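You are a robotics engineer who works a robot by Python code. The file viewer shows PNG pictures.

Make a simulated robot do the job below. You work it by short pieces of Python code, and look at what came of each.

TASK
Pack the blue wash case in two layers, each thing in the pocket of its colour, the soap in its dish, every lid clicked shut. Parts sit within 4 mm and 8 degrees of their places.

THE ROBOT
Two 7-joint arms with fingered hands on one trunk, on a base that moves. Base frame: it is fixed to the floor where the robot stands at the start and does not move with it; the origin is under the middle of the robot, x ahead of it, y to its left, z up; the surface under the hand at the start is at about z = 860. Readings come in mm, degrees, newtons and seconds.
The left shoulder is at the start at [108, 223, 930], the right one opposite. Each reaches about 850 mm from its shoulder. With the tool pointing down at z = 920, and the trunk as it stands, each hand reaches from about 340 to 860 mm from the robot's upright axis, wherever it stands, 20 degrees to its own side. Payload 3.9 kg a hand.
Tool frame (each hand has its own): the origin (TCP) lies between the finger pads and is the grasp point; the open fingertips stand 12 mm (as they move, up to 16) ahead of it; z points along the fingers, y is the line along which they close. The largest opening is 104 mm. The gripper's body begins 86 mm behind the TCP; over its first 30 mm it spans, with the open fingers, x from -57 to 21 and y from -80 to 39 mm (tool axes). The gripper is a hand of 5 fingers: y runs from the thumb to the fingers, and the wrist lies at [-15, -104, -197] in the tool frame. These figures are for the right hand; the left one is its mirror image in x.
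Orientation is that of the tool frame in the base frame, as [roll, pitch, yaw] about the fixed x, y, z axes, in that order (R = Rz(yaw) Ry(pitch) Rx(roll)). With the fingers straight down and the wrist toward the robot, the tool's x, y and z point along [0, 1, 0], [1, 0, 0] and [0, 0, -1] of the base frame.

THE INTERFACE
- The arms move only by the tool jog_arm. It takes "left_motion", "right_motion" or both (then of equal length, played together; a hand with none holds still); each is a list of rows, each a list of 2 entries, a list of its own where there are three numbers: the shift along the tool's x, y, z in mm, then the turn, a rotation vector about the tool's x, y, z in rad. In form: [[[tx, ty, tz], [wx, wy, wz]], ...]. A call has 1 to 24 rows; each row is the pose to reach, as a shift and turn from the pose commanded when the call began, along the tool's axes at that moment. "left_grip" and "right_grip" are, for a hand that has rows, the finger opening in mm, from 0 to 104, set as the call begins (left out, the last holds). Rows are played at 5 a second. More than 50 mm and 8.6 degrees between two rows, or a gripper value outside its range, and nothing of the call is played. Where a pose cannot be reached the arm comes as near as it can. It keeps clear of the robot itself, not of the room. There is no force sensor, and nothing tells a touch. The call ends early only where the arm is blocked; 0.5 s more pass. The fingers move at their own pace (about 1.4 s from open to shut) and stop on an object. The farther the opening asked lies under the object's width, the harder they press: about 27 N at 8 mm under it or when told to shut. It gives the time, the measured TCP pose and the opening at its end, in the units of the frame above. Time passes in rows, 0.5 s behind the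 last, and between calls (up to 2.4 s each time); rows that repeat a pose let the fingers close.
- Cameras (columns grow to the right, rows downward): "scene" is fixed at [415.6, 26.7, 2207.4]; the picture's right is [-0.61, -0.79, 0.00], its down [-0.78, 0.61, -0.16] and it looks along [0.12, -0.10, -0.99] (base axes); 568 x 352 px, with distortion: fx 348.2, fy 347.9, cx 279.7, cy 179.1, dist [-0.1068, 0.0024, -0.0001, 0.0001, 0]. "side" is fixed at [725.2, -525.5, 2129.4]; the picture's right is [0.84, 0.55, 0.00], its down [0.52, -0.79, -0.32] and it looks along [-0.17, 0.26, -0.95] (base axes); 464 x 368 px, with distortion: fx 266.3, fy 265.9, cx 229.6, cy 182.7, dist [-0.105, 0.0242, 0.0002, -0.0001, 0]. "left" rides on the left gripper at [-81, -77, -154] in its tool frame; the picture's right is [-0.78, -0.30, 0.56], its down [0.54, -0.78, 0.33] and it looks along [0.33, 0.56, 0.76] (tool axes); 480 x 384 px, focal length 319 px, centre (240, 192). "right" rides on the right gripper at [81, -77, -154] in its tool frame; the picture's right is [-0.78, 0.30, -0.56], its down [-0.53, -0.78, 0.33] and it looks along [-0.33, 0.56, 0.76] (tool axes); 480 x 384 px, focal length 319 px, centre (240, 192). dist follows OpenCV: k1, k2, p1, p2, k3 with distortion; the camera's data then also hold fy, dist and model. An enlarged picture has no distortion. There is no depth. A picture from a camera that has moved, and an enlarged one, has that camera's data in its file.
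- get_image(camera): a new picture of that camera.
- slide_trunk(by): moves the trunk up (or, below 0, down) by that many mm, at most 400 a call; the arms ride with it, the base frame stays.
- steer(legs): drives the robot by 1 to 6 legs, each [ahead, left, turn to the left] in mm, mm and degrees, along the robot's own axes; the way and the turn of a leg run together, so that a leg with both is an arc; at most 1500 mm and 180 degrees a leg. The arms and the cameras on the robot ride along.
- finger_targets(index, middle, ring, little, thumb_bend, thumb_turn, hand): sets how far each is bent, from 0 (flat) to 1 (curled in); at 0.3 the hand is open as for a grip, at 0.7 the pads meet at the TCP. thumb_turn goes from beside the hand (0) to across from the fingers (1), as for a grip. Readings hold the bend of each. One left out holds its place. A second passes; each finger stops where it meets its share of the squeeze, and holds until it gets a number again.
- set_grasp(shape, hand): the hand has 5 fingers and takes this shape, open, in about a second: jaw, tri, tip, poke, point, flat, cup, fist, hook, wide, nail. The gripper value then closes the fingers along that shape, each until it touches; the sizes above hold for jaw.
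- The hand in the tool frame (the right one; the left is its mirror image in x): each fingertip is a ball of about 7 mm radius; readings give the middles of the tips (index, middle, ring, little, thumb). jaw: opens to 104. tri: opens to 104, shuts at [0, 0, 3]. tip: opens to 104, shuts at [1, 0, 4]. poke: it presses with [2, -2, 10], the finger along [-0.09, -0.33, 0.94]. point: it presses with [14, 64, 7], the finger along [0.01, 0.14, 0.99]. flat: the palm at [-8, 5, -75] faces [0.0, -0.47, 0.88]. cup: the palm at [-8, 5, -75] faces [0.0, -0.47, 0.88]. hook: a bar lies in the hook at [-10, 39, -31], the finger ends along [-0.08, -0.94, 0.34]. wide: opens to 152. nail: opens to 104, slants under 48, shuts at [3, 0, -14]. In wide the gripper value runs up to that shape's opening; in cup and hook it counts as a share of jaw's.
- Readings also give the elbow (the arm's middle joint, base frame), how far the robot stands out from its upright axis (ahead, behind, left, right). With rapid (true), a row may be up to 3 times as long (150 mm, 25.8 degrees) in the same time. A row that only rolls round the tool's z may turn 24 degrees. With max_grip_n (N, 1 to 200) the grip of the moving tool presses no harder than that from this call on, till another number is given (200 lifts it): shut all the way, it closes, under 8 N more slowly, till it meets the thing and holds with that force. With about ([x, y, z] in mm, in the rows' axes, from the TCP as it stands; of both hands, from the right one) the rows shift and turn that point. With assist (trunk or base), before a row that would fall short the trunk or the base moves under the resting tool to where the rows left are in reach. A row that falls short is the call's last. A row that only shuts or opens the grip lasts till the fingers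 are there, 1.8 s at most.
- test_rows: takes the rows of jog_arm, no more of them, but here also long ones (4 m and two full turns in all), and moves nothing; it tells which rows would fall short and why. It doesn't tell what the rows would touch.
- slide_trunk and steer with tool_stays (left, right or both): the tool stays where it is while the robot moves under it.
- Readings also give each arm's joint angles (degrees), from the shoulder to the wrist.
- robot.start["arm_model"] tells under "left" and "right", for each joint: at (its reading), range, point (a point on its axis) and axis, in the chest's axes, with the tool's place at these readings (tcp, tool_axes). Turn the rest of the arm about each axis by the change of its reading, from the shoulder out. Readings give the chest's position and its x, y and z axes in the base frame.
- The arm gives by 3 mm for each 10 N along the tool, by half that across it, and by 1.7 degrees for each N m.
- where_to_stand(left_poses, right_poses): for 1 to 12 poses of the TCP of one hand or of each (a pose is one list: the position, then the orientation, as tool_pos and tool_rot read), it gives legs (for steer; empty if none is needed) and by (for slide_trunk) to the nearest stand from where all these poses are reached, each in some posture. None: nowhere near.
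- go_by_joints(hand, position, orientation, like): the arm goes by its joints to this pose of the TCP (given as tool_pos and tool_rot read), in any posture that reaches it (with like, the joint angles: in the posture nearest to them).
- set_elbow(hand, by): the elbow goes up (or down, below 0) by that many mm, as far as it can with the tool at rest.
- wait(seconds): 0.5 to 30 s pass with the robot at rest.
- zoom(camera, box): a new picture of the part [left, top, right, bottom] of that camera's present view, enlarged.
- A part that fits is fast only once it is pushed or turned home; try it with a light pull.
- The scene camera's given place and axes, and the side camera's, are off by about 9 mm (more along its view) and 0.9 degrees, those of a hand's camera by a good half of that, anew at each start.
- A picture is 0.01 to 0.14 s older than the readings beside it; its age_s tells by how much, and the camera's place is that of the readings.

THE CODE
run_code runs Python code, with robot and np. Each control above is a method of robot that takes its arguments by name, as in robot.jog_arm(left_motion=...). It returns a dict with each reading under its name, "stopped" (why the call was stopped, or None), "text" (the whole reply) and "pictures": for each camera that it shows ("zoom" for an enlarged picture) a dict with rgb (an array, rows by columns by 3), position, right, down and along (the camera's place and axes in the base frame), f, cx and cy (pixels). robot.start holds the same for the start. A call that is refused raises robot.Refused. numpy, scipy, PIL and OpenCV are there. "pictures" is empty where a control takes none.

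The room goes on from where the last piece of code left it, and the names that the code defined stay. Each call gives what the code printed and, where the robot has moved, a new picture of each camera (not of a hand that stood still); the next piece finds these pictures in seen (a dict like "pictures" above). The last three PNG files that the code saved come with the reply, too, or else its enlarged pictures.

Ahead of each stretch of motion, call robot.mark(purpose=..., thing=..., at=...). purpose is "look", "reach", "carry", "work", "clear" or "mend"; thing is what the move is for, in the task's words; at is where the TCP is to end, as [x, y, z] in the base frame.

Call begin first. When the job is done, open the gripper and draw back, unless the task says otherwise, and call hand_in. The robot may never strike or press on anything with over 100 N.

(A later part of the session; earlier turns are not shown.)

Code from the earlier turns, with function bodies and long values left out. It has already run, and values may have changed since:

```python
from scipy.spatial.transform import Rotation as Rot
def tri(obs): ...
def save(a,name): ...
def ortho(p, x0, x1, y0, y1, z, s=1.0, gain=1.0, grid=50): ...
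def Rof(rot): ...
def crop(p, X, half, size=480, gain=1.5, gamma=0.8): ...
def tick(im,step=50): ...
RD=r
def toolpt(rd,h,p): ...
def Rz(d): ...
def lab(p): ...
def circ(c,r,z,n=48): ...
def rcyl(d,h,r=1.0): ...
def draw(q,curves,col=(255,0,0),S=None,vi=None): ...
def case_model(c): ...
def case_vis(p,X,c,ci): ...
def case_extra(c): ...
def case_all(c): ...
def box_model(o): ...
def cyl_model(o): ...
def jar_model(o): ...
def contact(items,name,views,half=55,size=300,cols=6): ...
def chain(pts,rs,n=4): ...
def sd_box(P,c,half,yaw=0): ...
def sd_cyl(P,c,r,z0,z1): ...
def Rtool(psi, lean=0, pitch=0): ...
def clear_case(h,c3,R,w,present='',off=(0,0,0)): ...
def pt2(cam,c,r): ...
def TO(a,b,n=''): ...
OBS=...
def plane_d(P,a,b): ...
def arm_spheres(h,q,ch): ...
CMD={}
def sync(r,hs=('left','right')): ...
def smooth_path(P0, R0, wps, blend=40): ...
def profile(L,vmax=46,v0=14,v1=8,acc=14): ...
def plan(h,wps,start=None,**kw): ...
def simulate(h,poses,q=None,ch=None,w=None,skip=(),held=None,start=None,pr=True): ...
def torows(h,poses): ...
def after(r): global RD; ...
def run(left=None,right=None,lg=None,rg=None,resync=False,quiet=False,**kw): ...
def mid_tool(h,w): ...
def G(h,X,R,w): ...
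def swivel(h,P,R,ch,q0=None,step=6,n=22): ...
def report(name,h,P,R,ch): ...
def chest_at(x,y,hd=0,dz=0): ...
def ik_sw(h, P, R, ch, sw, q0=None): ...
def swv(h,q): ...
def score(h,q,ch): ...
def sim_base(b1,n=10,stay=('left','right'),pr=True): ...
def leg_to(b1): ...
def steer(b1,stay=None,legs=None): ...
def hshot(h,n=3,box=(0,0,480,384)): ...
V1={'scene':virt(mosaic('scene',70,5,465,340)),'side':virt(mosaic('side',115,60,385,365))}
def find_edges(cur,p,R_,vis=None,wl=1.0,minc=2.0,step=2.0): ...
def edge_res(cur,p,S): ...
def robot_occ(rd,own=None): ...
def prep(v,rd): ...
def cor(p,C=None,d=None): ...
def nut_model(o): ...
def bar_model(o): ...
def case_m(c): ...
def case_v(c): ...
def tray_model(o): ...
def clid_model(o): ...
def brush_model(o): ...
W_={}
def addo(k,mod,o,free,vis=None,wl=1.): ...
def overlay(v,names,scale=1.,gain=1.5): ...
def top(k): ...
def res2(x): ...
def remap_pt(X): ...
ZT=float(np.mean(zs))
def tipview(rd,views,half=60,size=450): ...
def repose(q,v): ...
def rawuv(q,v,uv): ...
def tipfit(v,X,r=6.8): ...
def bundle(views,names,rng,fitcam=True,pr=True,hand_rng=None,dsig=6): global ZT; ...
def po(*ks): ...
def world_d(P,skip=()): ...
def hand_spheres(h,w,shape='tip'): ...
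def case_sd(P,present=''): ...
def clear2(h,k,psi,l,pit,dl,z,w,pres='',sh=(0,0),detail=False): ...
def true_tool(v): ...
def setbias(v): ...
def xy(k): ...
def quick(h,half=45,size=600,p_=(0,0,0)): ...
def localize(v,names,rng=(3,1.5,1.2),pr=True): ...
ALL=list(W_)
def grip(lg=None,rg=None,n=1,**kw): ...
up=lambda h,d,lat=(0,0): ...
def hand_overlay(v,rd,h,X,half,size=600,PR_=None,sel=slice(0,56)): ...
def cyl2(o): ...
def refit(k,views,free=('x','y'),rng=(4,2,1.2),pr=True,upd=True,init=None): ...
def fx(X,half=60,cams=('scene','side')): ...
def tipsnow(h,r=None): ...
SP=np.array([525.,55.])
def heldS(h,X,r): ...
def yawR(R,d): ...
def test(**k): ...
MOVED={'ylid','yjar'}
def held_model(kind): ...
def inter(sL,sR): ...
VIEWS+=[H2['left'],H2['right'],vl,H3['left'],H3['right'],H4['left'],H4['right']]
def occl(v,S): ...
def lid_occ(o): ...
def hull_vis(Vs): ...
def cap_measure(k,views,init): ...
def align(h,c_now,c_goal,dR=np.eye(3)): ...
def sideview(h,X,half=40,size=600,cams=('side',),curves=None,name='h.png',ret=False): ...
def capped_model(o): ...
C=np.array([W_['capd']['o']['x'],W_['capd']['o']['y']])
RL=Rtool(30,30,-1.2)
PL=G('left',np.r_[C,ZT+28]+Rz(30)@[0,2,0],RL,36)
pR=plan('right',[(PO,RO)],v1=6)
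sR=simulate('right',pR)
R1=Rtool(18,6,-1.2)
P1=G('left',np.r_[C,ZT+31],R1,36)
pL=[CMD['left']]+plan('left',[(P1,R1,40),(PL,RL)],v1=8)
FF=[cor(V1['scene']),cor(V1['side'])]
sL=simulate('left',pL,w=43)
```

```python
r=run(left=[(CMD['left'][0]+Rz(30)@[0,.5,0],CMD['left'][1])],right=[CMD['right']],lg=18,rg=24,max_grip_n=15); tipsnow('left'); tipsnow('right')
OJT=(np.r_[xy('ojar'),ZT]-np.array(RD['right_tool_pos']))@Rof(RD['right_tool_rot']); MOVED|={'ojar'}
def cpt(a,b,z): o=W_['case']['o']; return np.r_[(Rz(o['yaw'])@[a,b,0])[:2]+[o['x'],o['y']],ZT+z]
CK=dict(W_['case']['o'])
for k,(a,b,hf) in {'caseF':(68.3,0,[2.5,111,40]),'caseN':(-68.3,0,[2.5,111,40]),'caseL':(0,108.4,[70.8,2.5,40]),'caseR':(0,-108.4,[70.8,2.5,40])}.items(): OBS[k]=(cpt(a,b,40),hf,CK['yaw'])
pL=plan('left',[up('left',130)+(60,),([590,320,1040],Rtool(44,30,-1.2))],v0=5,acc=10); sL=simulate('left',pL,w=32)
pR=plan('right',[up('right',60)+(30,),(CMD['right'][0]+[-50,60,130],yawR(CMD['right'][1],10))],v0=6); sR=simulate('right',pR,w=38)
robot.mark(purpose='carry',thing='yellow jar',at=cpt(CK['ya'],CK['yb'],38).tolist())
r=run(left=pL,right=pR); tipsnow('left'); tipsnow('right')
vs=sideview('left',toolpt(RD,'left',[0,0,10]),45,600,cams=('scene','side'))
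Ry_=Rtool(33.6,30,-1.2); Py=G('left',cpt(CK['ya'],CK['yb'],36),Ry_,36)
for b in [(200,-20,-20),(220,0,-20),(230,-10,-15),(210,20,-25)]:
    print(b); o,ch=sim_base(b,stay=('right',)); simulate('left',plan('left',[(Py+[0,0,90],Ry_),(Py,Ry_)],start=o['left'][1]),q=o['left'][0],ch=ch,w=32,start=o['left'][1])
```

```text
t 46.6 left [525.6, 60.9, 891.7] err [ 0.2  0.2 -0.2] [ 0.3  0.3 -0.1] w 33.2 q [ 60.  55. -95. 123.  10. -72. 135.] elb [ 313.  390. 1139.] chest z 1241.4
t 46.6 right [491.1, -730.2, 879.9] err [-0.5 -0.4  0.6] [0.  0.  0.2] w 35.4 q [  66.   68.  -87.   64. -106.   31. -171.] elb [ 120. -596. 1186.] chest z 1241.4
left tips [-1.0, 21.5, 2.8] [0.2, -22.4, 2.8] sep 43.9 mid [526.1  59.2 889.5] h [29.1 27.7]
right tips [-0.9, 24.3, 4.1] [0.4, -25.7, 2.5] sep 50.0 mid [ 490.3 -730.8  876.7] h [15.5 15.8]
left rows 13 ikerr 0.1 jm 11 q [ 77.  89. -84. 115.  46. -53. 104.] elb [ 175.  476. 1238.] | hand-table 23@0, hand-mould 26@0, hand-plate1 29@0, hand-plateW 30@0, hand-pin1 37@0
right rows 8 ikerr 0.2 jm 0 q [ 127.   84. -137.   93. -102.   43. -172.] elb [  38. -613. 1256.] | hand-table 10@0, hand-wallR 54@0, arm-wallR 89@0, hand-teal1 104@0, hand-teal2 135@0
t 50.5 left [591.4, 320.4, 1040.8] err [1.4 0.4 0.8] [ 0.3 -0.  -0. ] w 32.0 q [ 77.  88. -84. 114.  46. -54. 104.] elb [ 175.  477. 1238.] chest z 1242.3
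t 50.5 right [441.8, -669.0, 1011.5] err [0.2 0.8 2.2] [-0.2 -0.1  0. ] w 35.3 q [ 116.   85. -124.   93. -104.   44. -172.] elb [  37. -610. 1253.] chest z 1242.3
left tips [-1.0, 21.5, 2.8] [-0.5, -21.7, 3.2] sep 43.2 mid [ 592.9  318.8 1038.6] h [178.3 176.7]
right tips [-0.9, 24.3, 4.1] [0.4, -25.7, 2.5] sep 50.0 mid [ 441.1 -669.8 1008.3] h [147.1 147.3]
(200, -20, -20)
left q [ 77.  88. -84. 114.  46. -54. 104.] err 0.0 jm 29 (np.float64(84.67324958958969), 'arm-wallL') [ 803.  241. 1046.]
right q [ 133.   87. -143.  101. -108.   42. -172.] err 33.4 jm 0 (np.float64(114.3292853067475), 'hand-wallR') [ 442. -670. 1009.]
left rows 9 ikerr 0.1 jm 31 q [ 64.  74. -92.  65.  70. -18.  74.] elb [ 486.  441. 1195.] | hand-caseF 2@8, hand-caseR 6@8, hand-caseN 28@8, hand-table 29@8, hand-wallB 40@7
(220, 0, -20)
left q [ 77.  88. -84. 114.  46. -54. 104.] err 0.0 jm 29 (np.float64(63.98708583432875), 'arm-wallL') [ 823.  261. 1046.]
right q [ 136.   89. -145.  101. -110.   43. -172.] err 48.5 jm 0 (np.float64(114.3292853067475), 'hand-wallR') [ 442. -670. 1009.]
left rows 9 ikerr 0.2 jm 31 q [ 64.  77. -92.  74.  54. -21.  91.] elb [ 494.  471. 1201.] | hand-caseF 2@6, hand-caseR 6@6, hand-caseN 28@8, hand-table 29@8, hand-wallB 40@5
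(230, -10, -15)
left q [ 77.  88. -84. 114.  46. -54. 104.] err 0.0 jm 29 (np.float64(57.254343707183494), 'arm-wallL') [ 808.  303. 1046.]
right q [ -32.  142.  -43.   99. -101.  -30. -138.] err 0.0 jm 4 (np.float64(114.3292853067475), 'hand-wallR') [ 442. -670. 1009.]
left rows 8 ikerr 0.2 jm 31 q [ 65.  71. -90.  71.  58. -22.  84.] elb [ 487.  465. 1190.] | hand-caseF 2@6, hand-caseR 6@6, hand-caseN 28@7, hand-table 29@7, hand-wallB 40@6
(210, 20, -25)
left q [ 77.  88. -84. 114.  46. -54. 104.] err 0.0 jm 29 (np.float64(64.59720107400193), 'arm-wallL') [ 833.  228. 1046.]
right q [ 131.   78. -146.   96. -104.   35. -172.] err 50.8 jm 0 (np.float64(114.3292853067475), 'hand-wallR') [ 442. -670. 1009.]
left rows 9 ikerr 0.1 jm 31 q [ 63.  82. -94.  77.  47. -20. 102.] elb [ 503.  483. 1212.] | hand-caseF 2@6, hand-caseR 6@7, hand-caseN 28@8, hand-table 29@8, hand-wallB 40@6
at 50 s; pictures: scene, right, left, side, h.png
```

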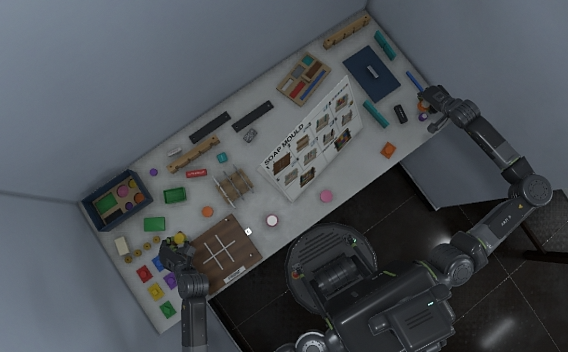

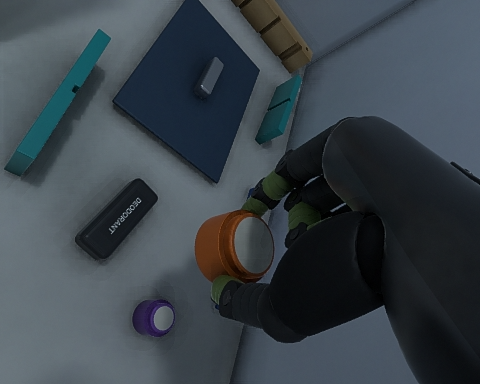

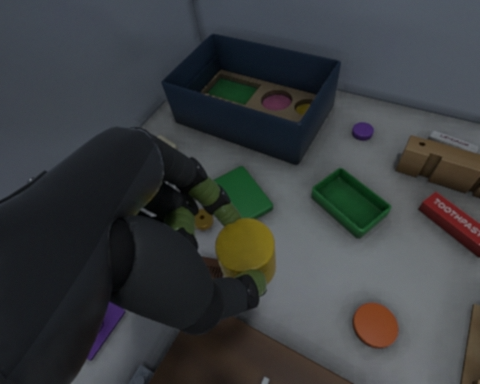

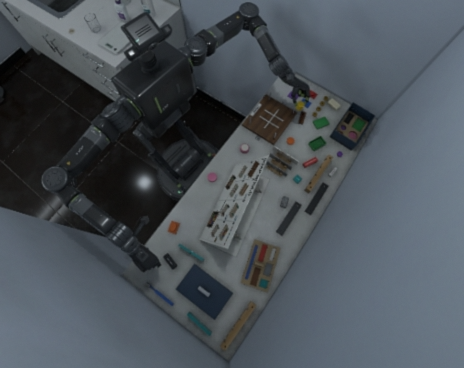

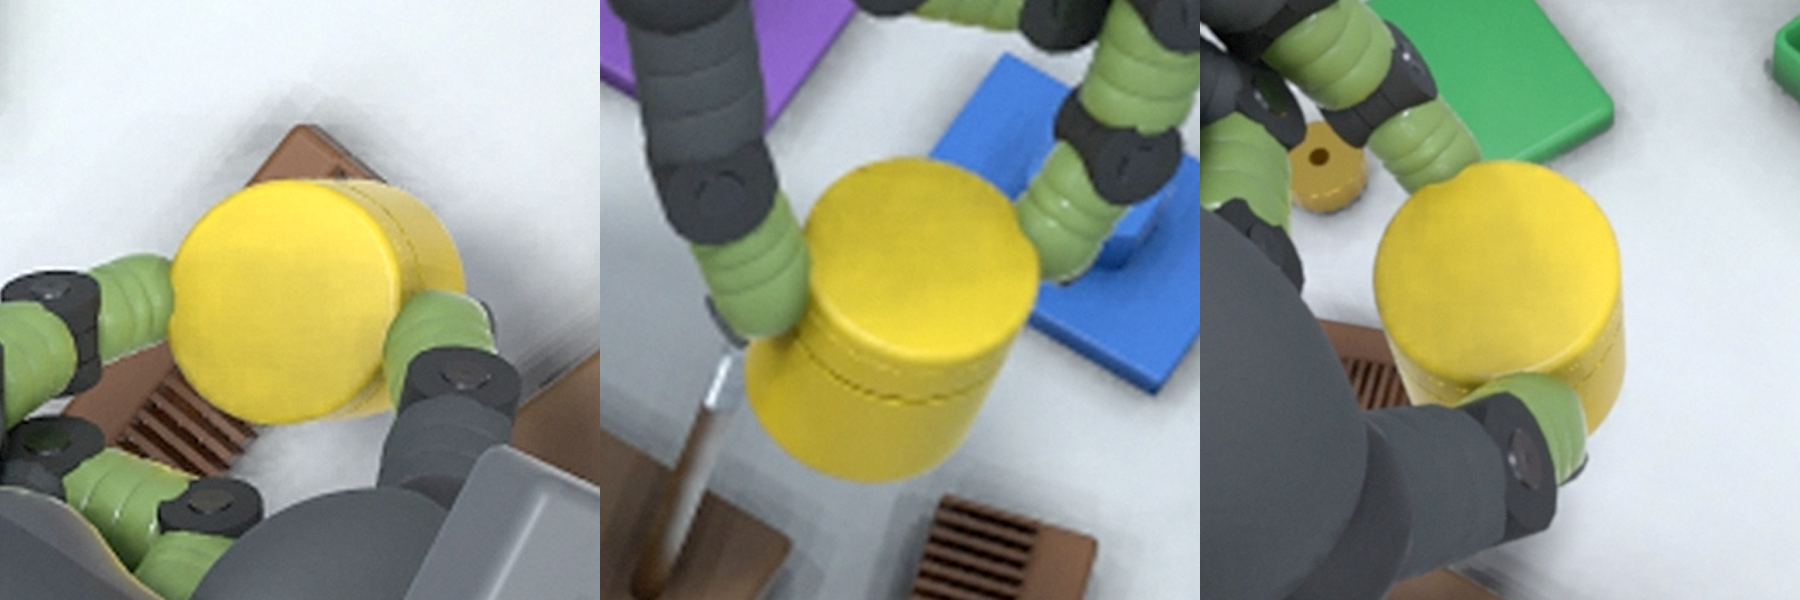

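```python
def heldjar_model(o):
    R=Rot.from_rotvec([o['rx'],o['ry'],0],degrees=True).as_matrix(); T=lambda V:(V-[0,0,28])@R.T+[o['x'],o['y'],o['z']+28]
    return [('hull',T(rcyl(o['d'],o['H'],1.2)))]
def held_frame(o,zc):
    R=Rot.from_rotvec([o['rx'],o['ry'],0],degrees=True).as_matrix()@Rz(o.get('yaw',0)); return np.array([o['x'],o['y'],o['z']+zc])-R@[0,0,zc],R
v=prep(hshot('left',3),RD); v['gone']=set(MOVED); P,R=localize(v,[k for k in ALL if k not in MOVED]); VIEWS.append(v)
X=(P+R@mid_tool('left',30))-[0,0,28]+Rz(44)@[0,-1.5,0]
addo('hj',heldjar_model,dict(x=X[0],y=X[1],z=X[2],rx=0,ry=0,d=36.,H=31.5),'x y z rx ry',wl=.5)
o=refit('hj',vs[:2]+[v],free=('x','y','z','rx','ry','H'),rng=(2.5,1.5,1.2))
c_,R_=held_frame(o,28); HELD={'left':((c_-P)@R,R.T@R_)}; print(HELD['left'][0])
refit('hj',[v],free=('x','y','z','rx','ry'),rng=(1.2,),upd=False)
save(np.hstack([draw(crop(cor(a),c_+[0,0,15],40,500,1.9),heldjar_model(o)) for a in vs[:2]+[v]]),'h.png')
B=(205,-15,-20); o_,ch=sim_base(B,stay=())
Rg=CMD['right'][1]; st_=o_['right'][1]
for psi in(30,45,60):
    R2=Rtool(psi,10,-1.2); P2=np.r_[SP,ZT]-R2@OJT
    simulate('right',plan('right',[([430,-400,1000],Rtool(10,10),120),([425,-130,985],Rtool(psi-10,10),100),(P2+[-10,-15,85],R2,50),(P2,R2)],start=st_),q=o_['right'][0],ch=ch,start=st_,w=38)
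```

```text
left loc ['dish', 'dishlid', 'soap', 'paste', 'balm', 'comb', 'olid', 'ulid', 'case', 'nut0', 'tP'] n 1145 med 0.11 true [ 591.6  319.3 1042.2] -cmd [ 1.6 -0.7  2.2] [0.3 0.  0. ] -read [ 0.2 -1.1  1.4]
hj {'x': 595.1, 'y': 316.2, 'z': 1011.9, 'rx': -1.1, 'ry': 1.4, 'H': 31.9} moved [np.float64(1.3), np.float64(-0.9), np.float64(0.6), -1.1, 1.4, 0.4] n [49, 63, 53] med 0.17 inl 0.84
[11.1 -1.2 28.5]
hj {'x': 596.1, 'y': 316.6, 'z': 1010.5, 'rx': -2.1, 'ry': 3.3} moved [0.9, 0.4, -1.4, -1.0, 1.9] n [53] med 0.05 inl 0.95
left q [ 77.  88. -84. 114.  46. -54. 104.] err 0.0 jm 29 (np.float64(79.50170865077445), 'arm-wallL') [ 808.  246. 1046.]
right q [ 116.   85. -124.   93. -104.   44. -172.] err 0.0 jm 0 (np.float64(92.43394977178643), 'hand-wallR') [ 458. -690. 1017.]
right rows 21 ikerr 43.7 jm 0 q [  52.   -3.  -94.  106. -164.   85. -126.] elb [ 396. -283. 1042.] | hand-chest -0@14, hand-table 8@20, arm-chest 21@14, hand-board 25@14, hand-plate1 25@20
right rows 21 ikerr 42.0 jm 0 q [  40.    0.  -82.  108. -164.   79. -155.] elb [ 347. -287.  993.] | hand-chest -2@13, hand-table 8@20, hand-board 25@15, hand-plate1 28@20, hand-plateW 31@20
right rows 21 ikerr 27.5 jm 0 q [  64.    3. -100.  107. -146.   59. -148.] elb [ 417. -330. 1095.] | hand-chest 4@13, hand-table 8@20, hand-plate1 28@20, hand-board 28@15, hand-plate2 36@20
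at 50 s; pictures: h.png
```

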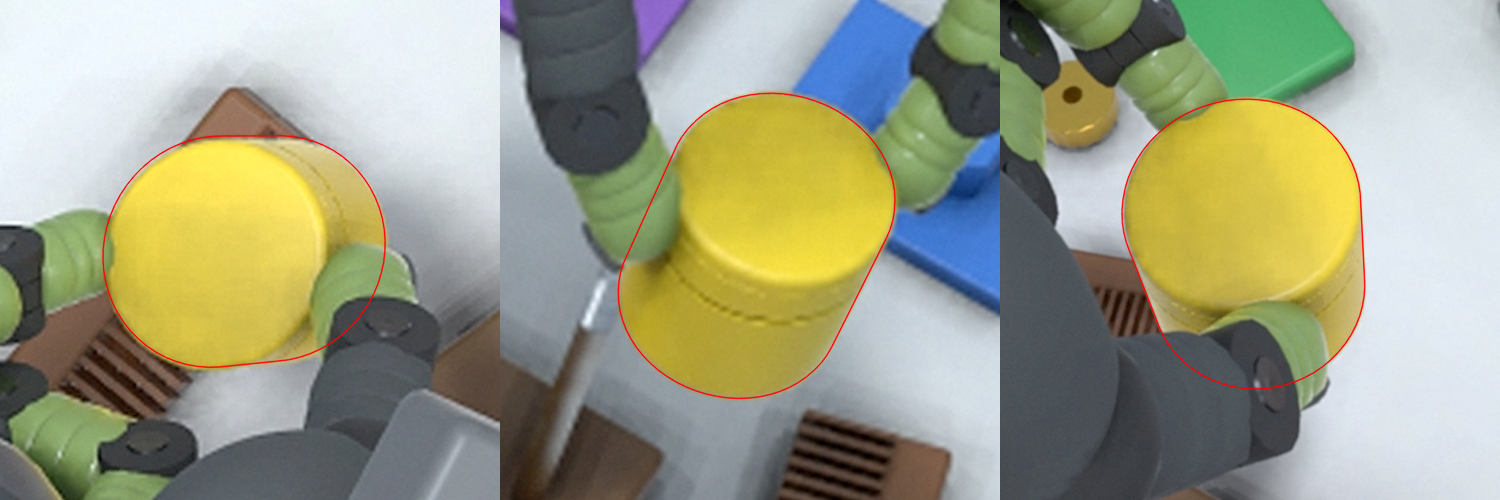

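```python
def posecheck(h,X,R,ch,w=40,sws=(-20,0,20,40),skip=('table',)):
    P=G(h,X,R,w); HS=hand_spheres(h,w); Pw=P+HS[:,:3]@R.T; D=world_d(Pw,skip); D['chest']=sd_box((Pw-ch[0])@ch[1],[15,0,-25],[98,150,130])
    k=min(D,key=lambda k:(D[k]-HS[:,3]).min()); hc=(D[k]-HS[:,3]).min()
    sc=[]
    for sw in sws:
        m,c,kk=score(h,ik_sw(h,P,R,ch,sw),ch); sc.append('%3d/%-3d'%(m,c))
    return '%s %3d | %s'%(k[:6].ljust(6),hc,' '.join(sc))
for B in [(205,-15,-20),(180,-10,-25)]:
    ch=chest_at(*B); print(B)
    for nm,X,l in [('spot1',[525,55,ZT+28],25),('pink',[458,32,ZT+28],10),('s2',[410,-50,ZT+28],0),('s3',[420,-130,ZT+15],0)]:
        for psi in (-80,-50,-20,20): print(' ',nm,psi,posecheck('left',X,Rtool(psi,l),ch))
    for nm,X,R_ in [('case o',cpt(CK['oa'],CK['ob'],34),Rtool(-47,28)),('case p',cpt(CK['pa'],CK['pb'],34),Rtool(52,12)),('case u',cpt(CK['ua'],CK['ub'],34),Rtool(48,-12)),('case u2',cpt(CK['ua'],CK['ub'],34),Rtool(-57,12)),('case g',cpt(CK['ga'],CK['gb'],34),Rtool(-3,0,-18)),('case k',cpt(CK['ka'],CK['kb'],24),Rtool(-3,0,18)),('ulid',[*xy('ulid'),ZT+8],Rtool(0)),('olid',[*xy('olid'),ZT+8],Rtool(0)),('soap',[*xy('soap'),ZT+14],Rtool(75)),('dishlid',[*xy('dishlid'),ZT+8],Rtool(-33.6)),('dish',[*xy('dish'),ZT+30],Rtool(-27))]: print(' ',nm,posecheck('left',X,R_,ch))
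```

```text
(205, -15, -20)
  spot1 -80 plate1   7 |  25/56   25/65   25/65   -6/65 
  spot1 -50 plate1   6 |  12/47   12/63   12/63  -13/63 
  spot1 -20 plateW  10 |   1/50    1/69    1/69  -12/69 
  spot1 20 chest    5 |  -3/7    -3/7    -3/7   -17/7  
  pink -80 chest   28 |   4/55    4/92    4/92   -8/92 
  pink -50 chest   11 |  -4/49   -4/49   -4/48   -8/48 
  pink -20 chest  -12 |  -8/-10  -8/-10  -8/-10  -8/-10
  pink 20 chest  -32 | -11/-31  -3/-31 -20/-31 -33/-31
  s2 -80 chest    2 |   0/24    0/24    0/24    0/24 
  s2 -50 chest  -20 |  -2/-19  -2/-19  -2/-19  -2/-19
  s2 -20 chest  -42 |  -3/-40   1/-40   1/-40   0/-40
  s2 20 chest  -27 | -16/-26  -7/-26 -15/-26 -20/-26
  s3 -80 board   24 |  12/54   12/61   12/61    7/61 
  s3 -50 chest   16 |  11/17   11/17   11/17    9/17 
  s3 -20 chest   -4 |   2/-3   10/-3   13/-3    3/-3 
  s3 20 chest    9 | -12/11    1/11   -3/11   -7/11 
  case o caseN    5 | -99/-99 -99/-99 -99/-99 -99/-99
  case p caseF    7 |  53/91   58/91   42/91    7/91 
  case u caseN    3 |  33/97   39/97   42/97    3/97 
  case u2 caseN    3 | -99/-99 -99/-99 -99/-99 -99/-99
  case g caseF    0 |  38/34   38/34   11/34  -25/34 
  case k caseN   -8 | -99/-99 -99/-99 -99/-99 -99/-99
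  ulid caseR    0 |  62/80   67/82   42/82    6/82 
  olid mould   15 |  12/54   12/78   12/78  -23/77 
  soap wallL   24 |  32/101  39/80   49/77  -28/94 
  dishlid nuts     5 |  -5/95   -7/71    3/63   10/76 
  dish caseN   38 |  44/86   44/86   24/88  -25/116
(180, -10, -25)
  spot1 -80 plate1   7 |  26/52   26/65   26/65   -9/65 
  spot1 -50 plate1   6 |  14/50   14/63   14/63  -19/63 
  spot1 -20 plateW  10 |   2/51    2/69    2/69  -16/69 
  spot1 20 plate1  21 |  -2/23   -2/23   -2/23  -14/23 
  pink -80 chest   44 |   5/56    5/92    5/92  -11/92 
  pink -50 chest   24 |  -3/54   -3/66   -3/66  -10/66 
  pink -20 chest    4 |  -7/6    -7/6    -7/6    -8/6  
  pink 20 chest  -17 | -10/-15  -2/-15 -17/-15 -31/-15
  s2 -80 chest    8 |   0/36    0/36    0/36   -1/36 
  s2 -50 chest   -5 |  -2/-4   -2/-4   -2/-4   -2/-4 
  s2 -20 chest  -22 |  -2/-21   1/-21   1/-21   1/-21
  s2 20 chest   -1 | -16/0    -5/0   -14/0   -19/0  
  s3 -80 board   24 |  12/56   12/79   12/79    5/79 
  s3 -50 board   22 |  11/39   11/39   11/39    7/39 
  s3 -20 board   18 |   2/22   11/22   16/22    9/22 
  s3 20 board   15 | -12/36    1/15   -2/43   -6/43 
  case o caseN    5 | -99/-99 -99/-99 -99/-99 -99/-99
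  case p caseF    7 |  54/91   55/91   47/91    7/91 
  case u caseN    3 |  34/97   40/97   41/97    2/97 
  case u2 caseN    3 | -99/-99 -99/-99 -99/-99 -99/-99
  case g caseF    0 |  33/34   33/34    8/34  -24/34 
  case k caseN   -8 | -99/-99 -99/-99 -99/-99 -99/-99
  ulid caseR    0 |  63/79   64/82   43/82    6/82 
  olid mould   15 |  14/55   14/78   13/78  -31/78 
  soap wallL   24 | -11/103 -18/86  -17/83   36/98 
  dishlid nuts     5 |   1/99    0/75   12/69    9/81 
  dish caseN   38 |  46/86   46/92   46/93  -35/121
at 50 s; pictures: none, as the robot has not moved
```

```python
A_=(62,-60,-9); B_=(205,-15,-20)
robot.mark(purpose='carry',thing='yellow jar',at=cpt(CK['ya'],CK['yb'],38).tolist())
r=steer(B_)
def goal(h,c_goal,yaw_tool=None,dR=np.eye(3),Robj=None):
    # tool pose that puts the held thing upright with its base centre at c_goal
    t_,Rr=HELD[h]
    if Robj is None:
        R=Rr.T; psi=np.degrees(np.arctan2(R[1,1],R[0,1])); R=Rz(yaw_tool-psi)@R
    else: R=Robj@Rr.T
    R=dR@R; return (np.array(c_goal,float)-R@t_,R)
PK=cpt(CK['ya'],CK['yb'],5)
g=goal('left',PK,33.6); print(g[0])
pL=plan('left',[(g[0]+[-8,6,105],g[1],40),(g[0]+[-3,3,50],g[1])],v1=8); sL=simulate('left',pL,w=32)
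r=run(left=pL); tipsnow('left')
v=prep(hshot('left',3),RD); v['gone']=set(MOVED); 
X=toolpt(RD,'left',HELD['left'][0]); W_['hj']['o'].update(x=X[0],y=X[1],z=X[2],rx=0,ry=0)
f2=fx(X+[0,0,0],70)
save(np.hstack([draw(crop(cor(a),X,65,600,1.9),heldjar_model(W_['hj']['o'])+case_m(W_['case']['o'])) for a in f2+[v]]),'h.png')
```

```text
base [203.9, -16.4, -19.6] stopped None chest [174.0, -7.1, 1241.4] out [514.0, 330.0, 614.0, 604.0] L [797.7, 253.0, 1039.7] R [457.5, -686.2, 1011.4]
[906.6 383.4 896.3]
left rows 8 ikerr 0.2 jm 31 q [ 69.  79. -90.  73.  63. -24.  78.] elb [ 467.  462. 1210.] | hand-caseR 12@7, hand-caseF 12@7, hand-wallB 46@7, hand-caseN 53@7, hand-table 74@7
t 54.5 left [903.3, 386.2, 946.7] err [-0.3 -0.2  0.4] [-0.1 -0.3 -0.1] w 32.2 q [ 66.  78. -86.  73.  63. -24.  77.] elb [ 467.  464. 1209.] chest z 1241.1
left tips [-1.0, 21.5, 2.8] [-0.5, -21.7, 3.2] sep 43.2 mid [904.5 384.4 944.5] h [85.  81.9]
at 55 s; pictures: scene, right, left, side, h.png
```

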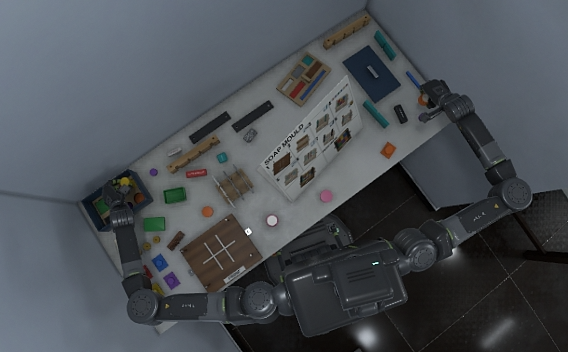

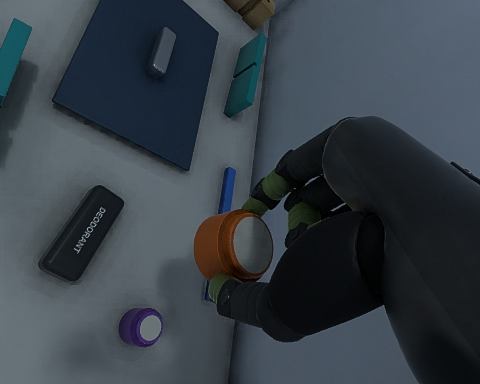

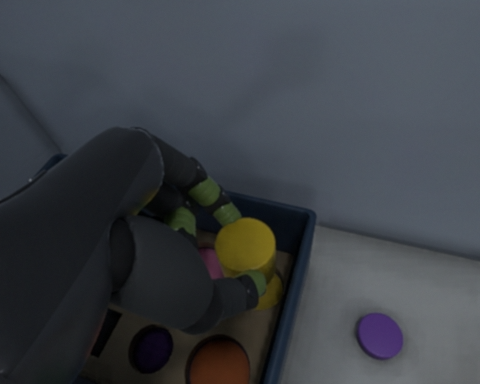

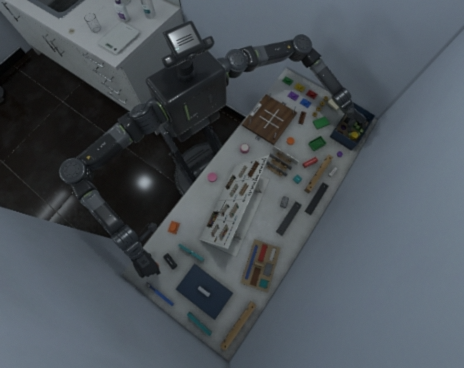

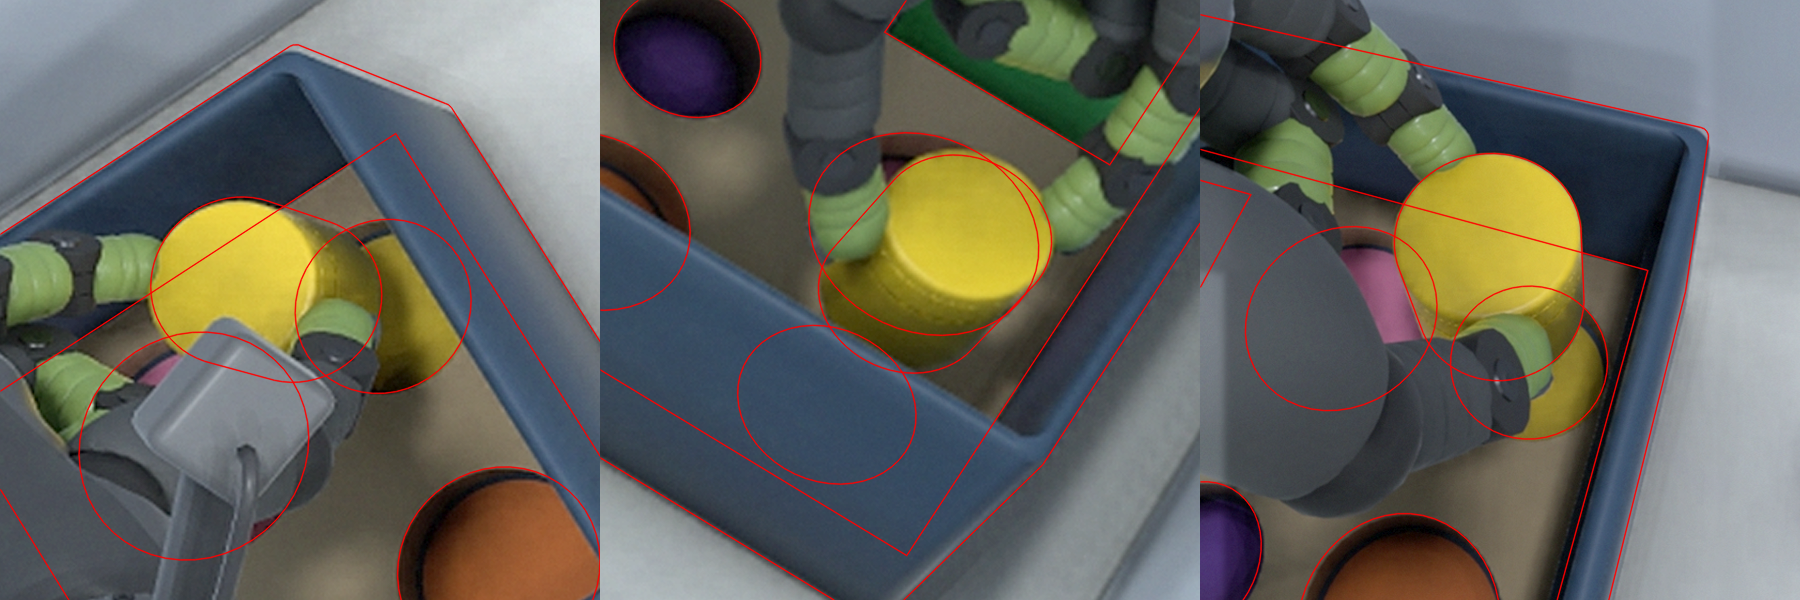

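```python
def with_vis(names,Vs,fn):
    old={k:W_[k]['vis'] for k in names}; hv=hull_vis(Vs)
    for k in names: W_[k]['vis']=(lambda o,f=old[k]:(lambda p,X,ci:hv(p,X,ci)&(f(o)(p,X,ci) if f else True)))
    try: return fn()
    finally:
        for k in names: W_[k]['vis']=old[k]
def upd_held(h,key,v,others,zc,free=('x','y','z','rx','ry'),names=None,rng=(2,1.2,1.2)):
    names=names or [k for k in ALL if k not in MOVED]
    P,R=with_vis(names,[W_[key]['mod'](W_[key]['o'])[0][1]],lambda:localize(v,names))
    o=refit(key,others+[v],free=free,rng=rng); c_,R_=held_frame(o,zc); old=HELD.get(h)
    HELD[h]=((c_-P)@R,R.T@R_); print('held in tool',HELD[h][0].round(1),'was',None if old is None else old[0].round(1)); setbias(v)
    return o
o=upd_held('left','hj',v,f2,28); VIEWS.append(v)
g=goal('left',PK,33.6)
S=hand_spheres('left',30); Pw=g[0]+S[:,:3]@g[1].T; Pc=(Pw-cpt(0,0,0))@Rz(CK['yaw']); print('clear',(case_sd(Pc)-S[:,3])[[0,4,8,13,17,21]].round(1),(case_sd(Pc)-S[:,3]).min().round(1))
r=run(left=plan('left',[(g[0]+[0,0,28],g[1],10),(g[0]+[0,0,13],g[1])],v0=10,v1=4,acc=5,vmax=14)); tipsnow('left')
X=toolpt(RD,'left',HELD['left'][0]); W_['hj']['o'].update(x=X[0],y=X[1],z=X[2],rx=0,ry=0)
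v=prep(hshot('left',2,(120,120,420,384)),RD); f2=fx(X,60)
o=upd_held('left','hj',v,f2[:1],28,free=('x','y','z'))
print('off pocket',held_frame(o,28)[0]-PK)
save(np.hstack([draw(crop(cor(a),X+[0,0,10],45,600,2.2),heldjar_model(o)+case_m(W_['case']['o'])[5:6]) for a in f2+[v]]),'h.png')
```

```text
left loc ['ulid', 'case'] n 272 med 0.10 true [902.8 386.9 947.6] -cmd [-0.8  0.6  1.2] [ 0.  -0.3 -0.1] -read [-0.5  0.7  0.9]
hj {'x': 906.0, 'y': 383.1, 'z': 917.5, 'rx': 0.3, 'ry': 0.8} moved [np.float64(-0.4), np.float64(0.6), np.float64(1.0), 0.3, 0.8] n [25, 57, 51] med 0.11 inl 0.87
held in tool [11.1 -1.6 28.3] was [11.1 -1.2 28.5]
clear [ 9.1  5.8  7.   4.3  6.  14.8] 3.8
t 56.2 left [905.5, 382.5, 907.8] err [-0.9 -1.1 -1.3] [0.  0.6 0.1] w 32.1 q [ 65.  75. -91.  68.  60. -18.  83.] elb [ 477.  451. 1196.] chest z 1241.0
left tips [-1.0, 21.5, 2.8] [-0.5, -21.7, 3.2] sep 43.2 mid [906.7 380.7 905.6] h [46.1 42.9]
left loc ['ulid', 'case'] n 216 med 0.16 true [906.7 383.8 910. ] -cmd [0.3 0.2 0.9] [0.1 0.2 0. ] -read [1.2 1.3 2.2]
hj {'x': 909.5, 'y': 379.8, 'z': 880.3} moved [np.float64(1.1), np.float64(1.1), np.float64(2.6)] n [22, 50] med 0.17 inl 0.81
held in tool [10.9 -1.9 27.9] was [11.1 -1.6 28.3]
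off pocket [-0.1  0.1 14.3]
at 56 s; pictures: scene, left, side, h.png
```

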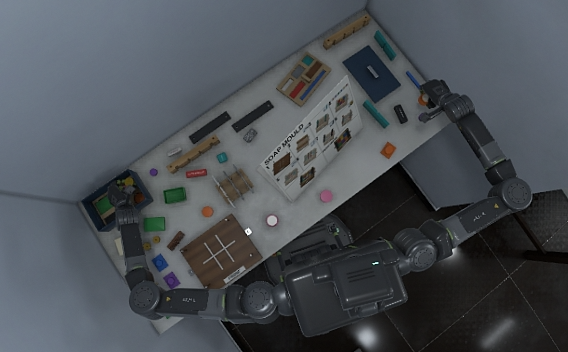

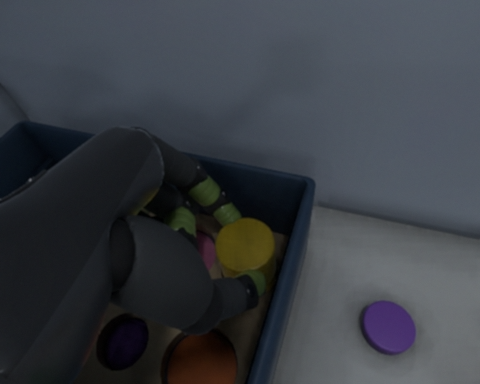

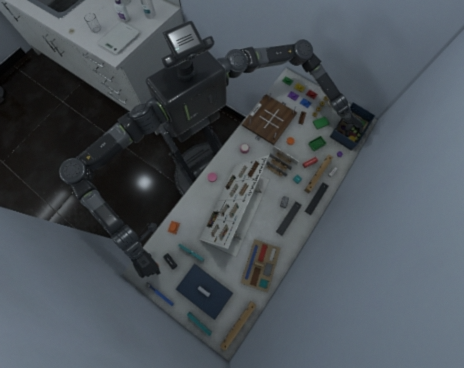

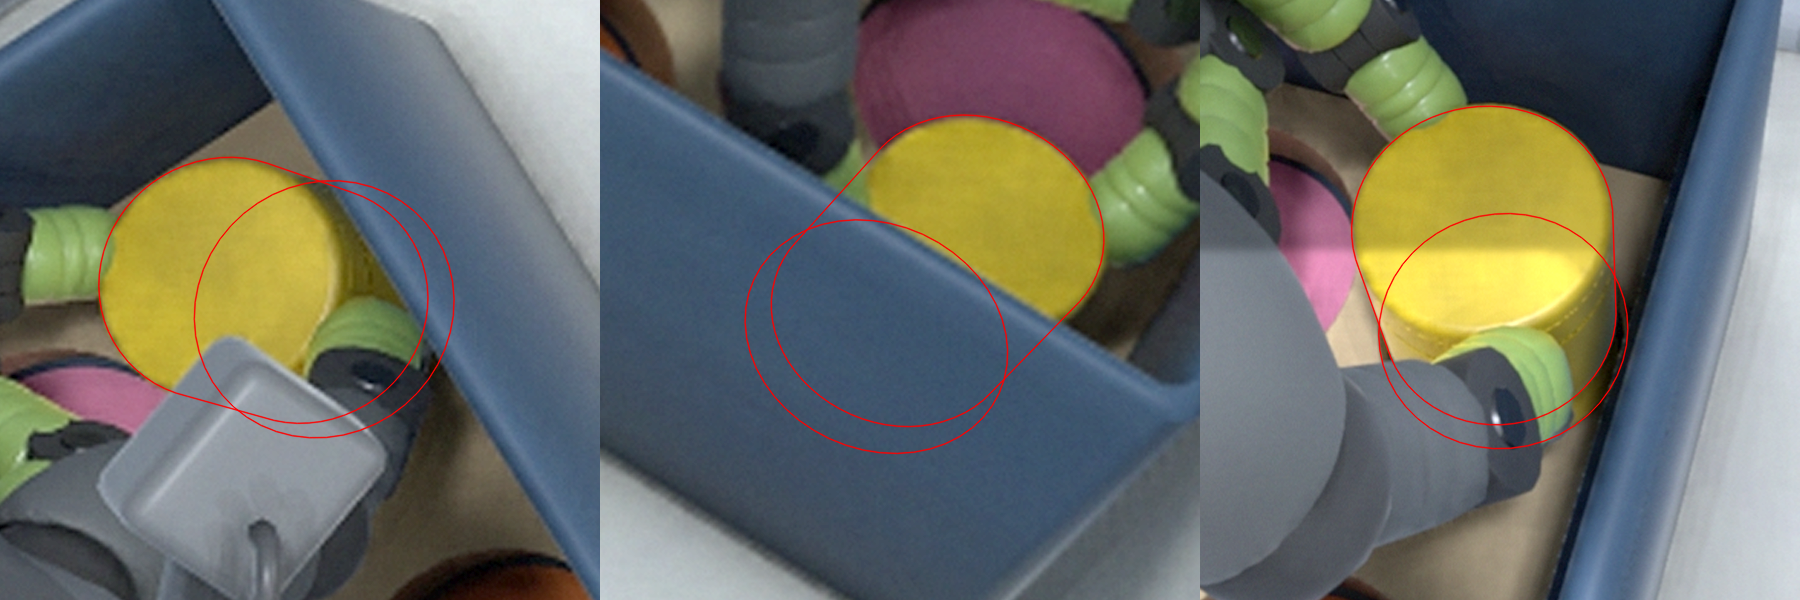

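```python
r=run(left=plan('left',[up('left',-13.8)],v0=5,v1=2,acc=2,vmax=5)); tipsnow('left')
va=quick('left',50)
if abs(r['left_tool_pos'][2]-CMD['left'][0][2])<3.5:
    robot.mark(purpose='clear',thing='yellow jar',at=(CMD['left'][0]+[-20,25,90]).tolist())
    r=grip(lg=37); tipsnow('left')
    lat=(Rz(33.6)@[0,1,0])[:2]
    r=run(left=plan('left',[up('left',12,lat*3)+(8,),up('left',60,lat*22)+(30,),up('left',105,lat*22+[-40,-10])],v0=5,acc=10,v1=20))
vs=fx(PK+[0,0,20],70)+[quick('left',70,p_=(40,0,90))]
save(np.hstack([crop(cor(va),PK+[0,0,25],45,500,2.2)['rgb']]+[draw(crop(cor(a),PK+[0,0,20],60,500,2.2),capped_model(dict(x=PK[0],y=PK[1],z=PK[2],d=36,H=31.7))) for a in vs]),'h.png')
```

```text
t 57.3 left [907.7, 382.1, 894.8] err [ 1.  -1.7 -1.4] [-0.1  0.5  0. ] w 32.1 q [ 63.  74. -90.  66.  58. -16.  85.] elb [ 481.  444. 1189.] chest z 1240.9
left tips [-1.0, 21.5, 2.8] [-0.5, -21.7, 3.2] sep 43.2 mid [908.9 380.3 892.6] h [33.1 29.9]
t 58.1 left [907.6, 382.2, 895.2] err [ 0.9 -1.6 -1. ] [-0.1  0.5  0. ] w 35.2 q [ 63.  74. -90.  66.  58. -16.  85.] elb [ 481.  444. 1189.] chest z 1241.0
left tips [-1.3, 24.2, 4.5] [-2.1, -23.6, 2.8] sep 47.8 mid [909.8 379.7 892.9] h [32.4 31.4]
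t 60.6 left [856.0, 391.5, 1001.0] err [ 1.5 -0.6 -0.2] [-0.1  0.1 -0. ] w 36.0 q [ 70.  90. -85.  88.  60. -30.  81.] elb [ 412.  491. 1238.] chest z 1240.9
at 61 s; pictures: scene, left, side, h.png
```

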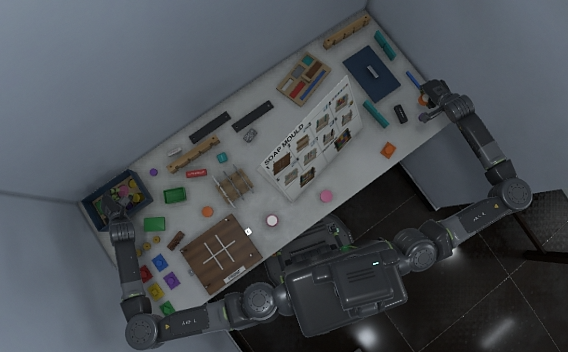

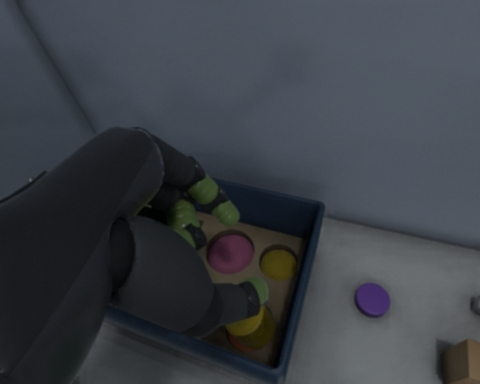

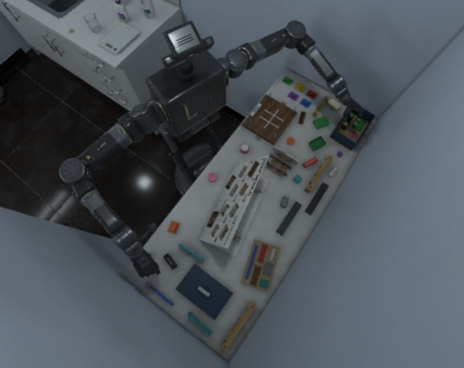

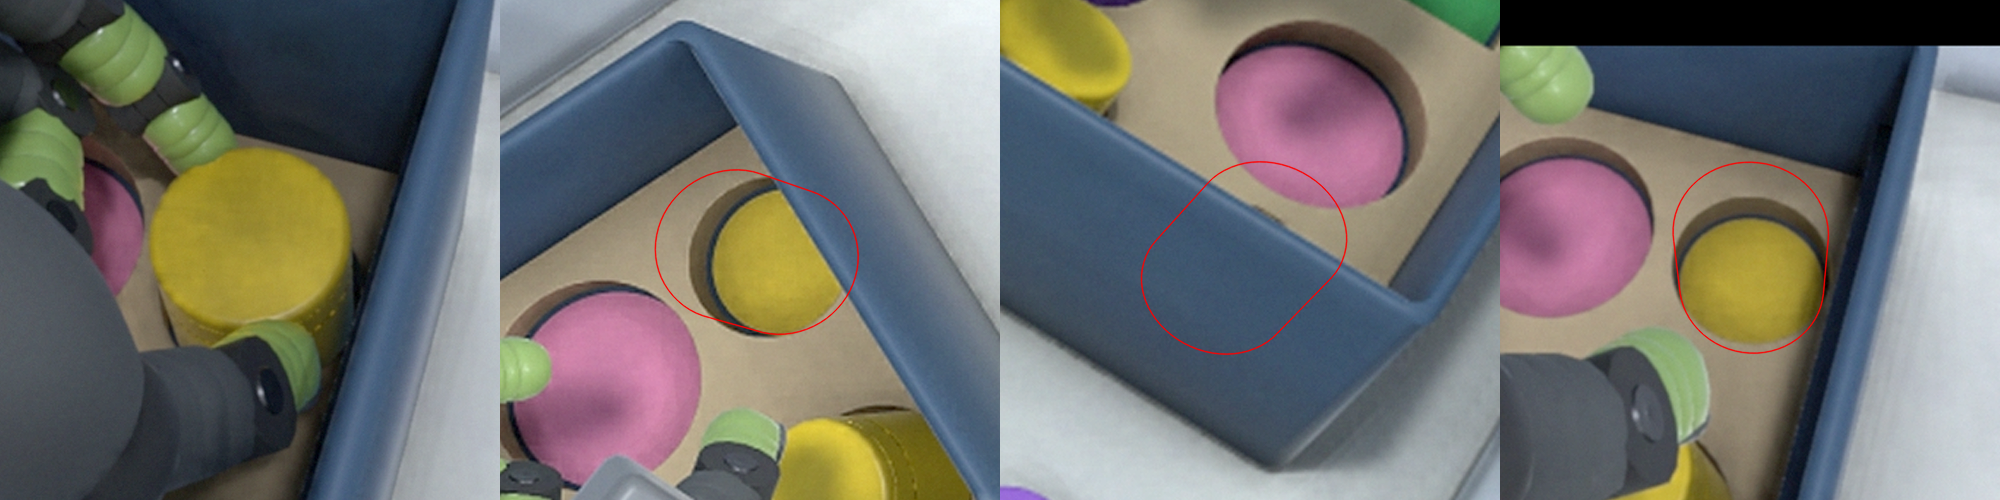

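```python
OP=cpt(CK['oa'],CK['ob'],20)
v=prep(hshot('left',3),RD); localize(v,['ulid','balm'])
f2=fx(OP,70)
qs=[crop(cor(a),OP+[0,0,10],50,620,2.4) for a in f2+[v]]
save(np.hstack([tick(draw(q,case_m(W_['case']['o'])[4:5])) for q in qs]),'h.png')
fc=fx(cpt(0,0,30),150); refit('case',fc,free=('x','y','yaw'),rng=(2,1.2),upd=False)
```

```text
left loc ['ulid'] n 54 med 0.07 true [ 855.9  391.5 1000.6] -cmd [ 1.3 -0.6 -0.6] [-0.   0.1  0. ] -read [-0.1 -0.  -0.4]
case {'x': 880.6, 'y': 459.9, 'yaw': -3.4} moved [0.1, -0.0, -0.0] n [564, 626] med 0.10 inl 0.92
at 61 s; pictures: h.png
```

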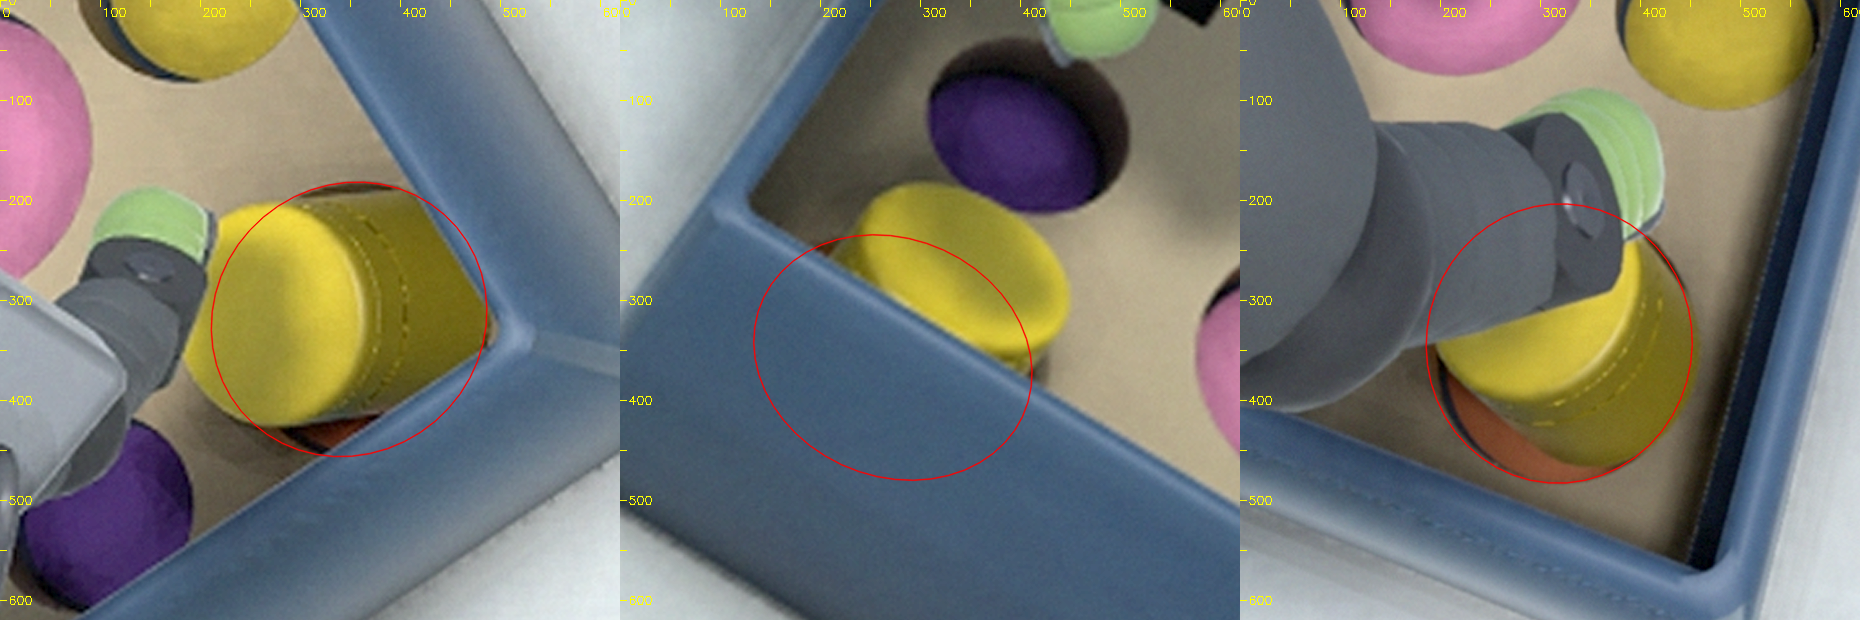

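```python
tc,e=tri([(qs[0],(270,314)),(qs[1],(343,266))]); print(tc,e,(tc-cpt(0,0,0))@Rz(CK['yaw']))
best=None
def casevis(o): return lambda p,X,ci: case_v(W_['case']['o'])(p,X,0)&(X[:,2]>ZT+14)
W_['hj']['vis']=casevis
for az in (20,45,70):
    ax=Rz(az)@[0,1,0]*25; R_=Rot.from_rotvec(ax,degrees=True).as_matrix(); c_=tc-R_@[0,0,3.7]
    o=refit('hj',f2+[v],free=('x','y','z','rx','ry'),rng=(3,2,1.2,1.2),init=dict(x=c_[0],y=c_[1],z=c_[2]-28,rx=ax[0],ry=ax[1],H=31.7),upd=False)
    if az==45: oo=o
cj,Rj=held_frame(oo,28); print('base',(cj-cpt(0,0,0))@Rz(CK['yaw']),'axis',Rj[:,2].round(2).tolist(),np.degrees(np.arccos(Rj[2,2])),np.degrees(np.arctan2(Rj[1,2],Rj[0,2])))
save(np.hstack([draw(q,heldjar_model(oo)+[('loop',circ((0,0),17.5,31.7)@Rj.T+cj)]) for q in qs]),'h.png')
```

```text
[845.3 395.1 901.4] [0.00046117388661719665, 0.00046117388657956497] [-31.2 -66.7  40.3]
hj {'x': 845.6, 'y': 394.6, 'z': 869.0, 'rx': -13.4, 'ry': 1.4} moved [-63.8, 14.9, -11.3, -13.4, 1.4] n [18, 29, 4] med 0.12 inl 0.86
hj {'x': 845.3, 'y': 394.3, 'z': 870.9, 'rx': -18.7, 'ry': 0.6} moved [-64.2, 14.5, -9.4, -18.7, 0.6] n [21, 28, 32] med 0.12 inl 0.87
hj {'x': 845.3, 'y': 394.3, 'z': 870.9, 'rx': -18.7, 'ry': 0.6} moved [-64.2, 14.5, -9.4, -18.7, 0.6] n [22, 28, 31] med 0.11 inl 0.86
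base [-31.  -76.5  11.3] axis [0.01, 0.32, 0.95] 18.683855452322035 88.07297492269693
at 61 s; pictures: h.png
```

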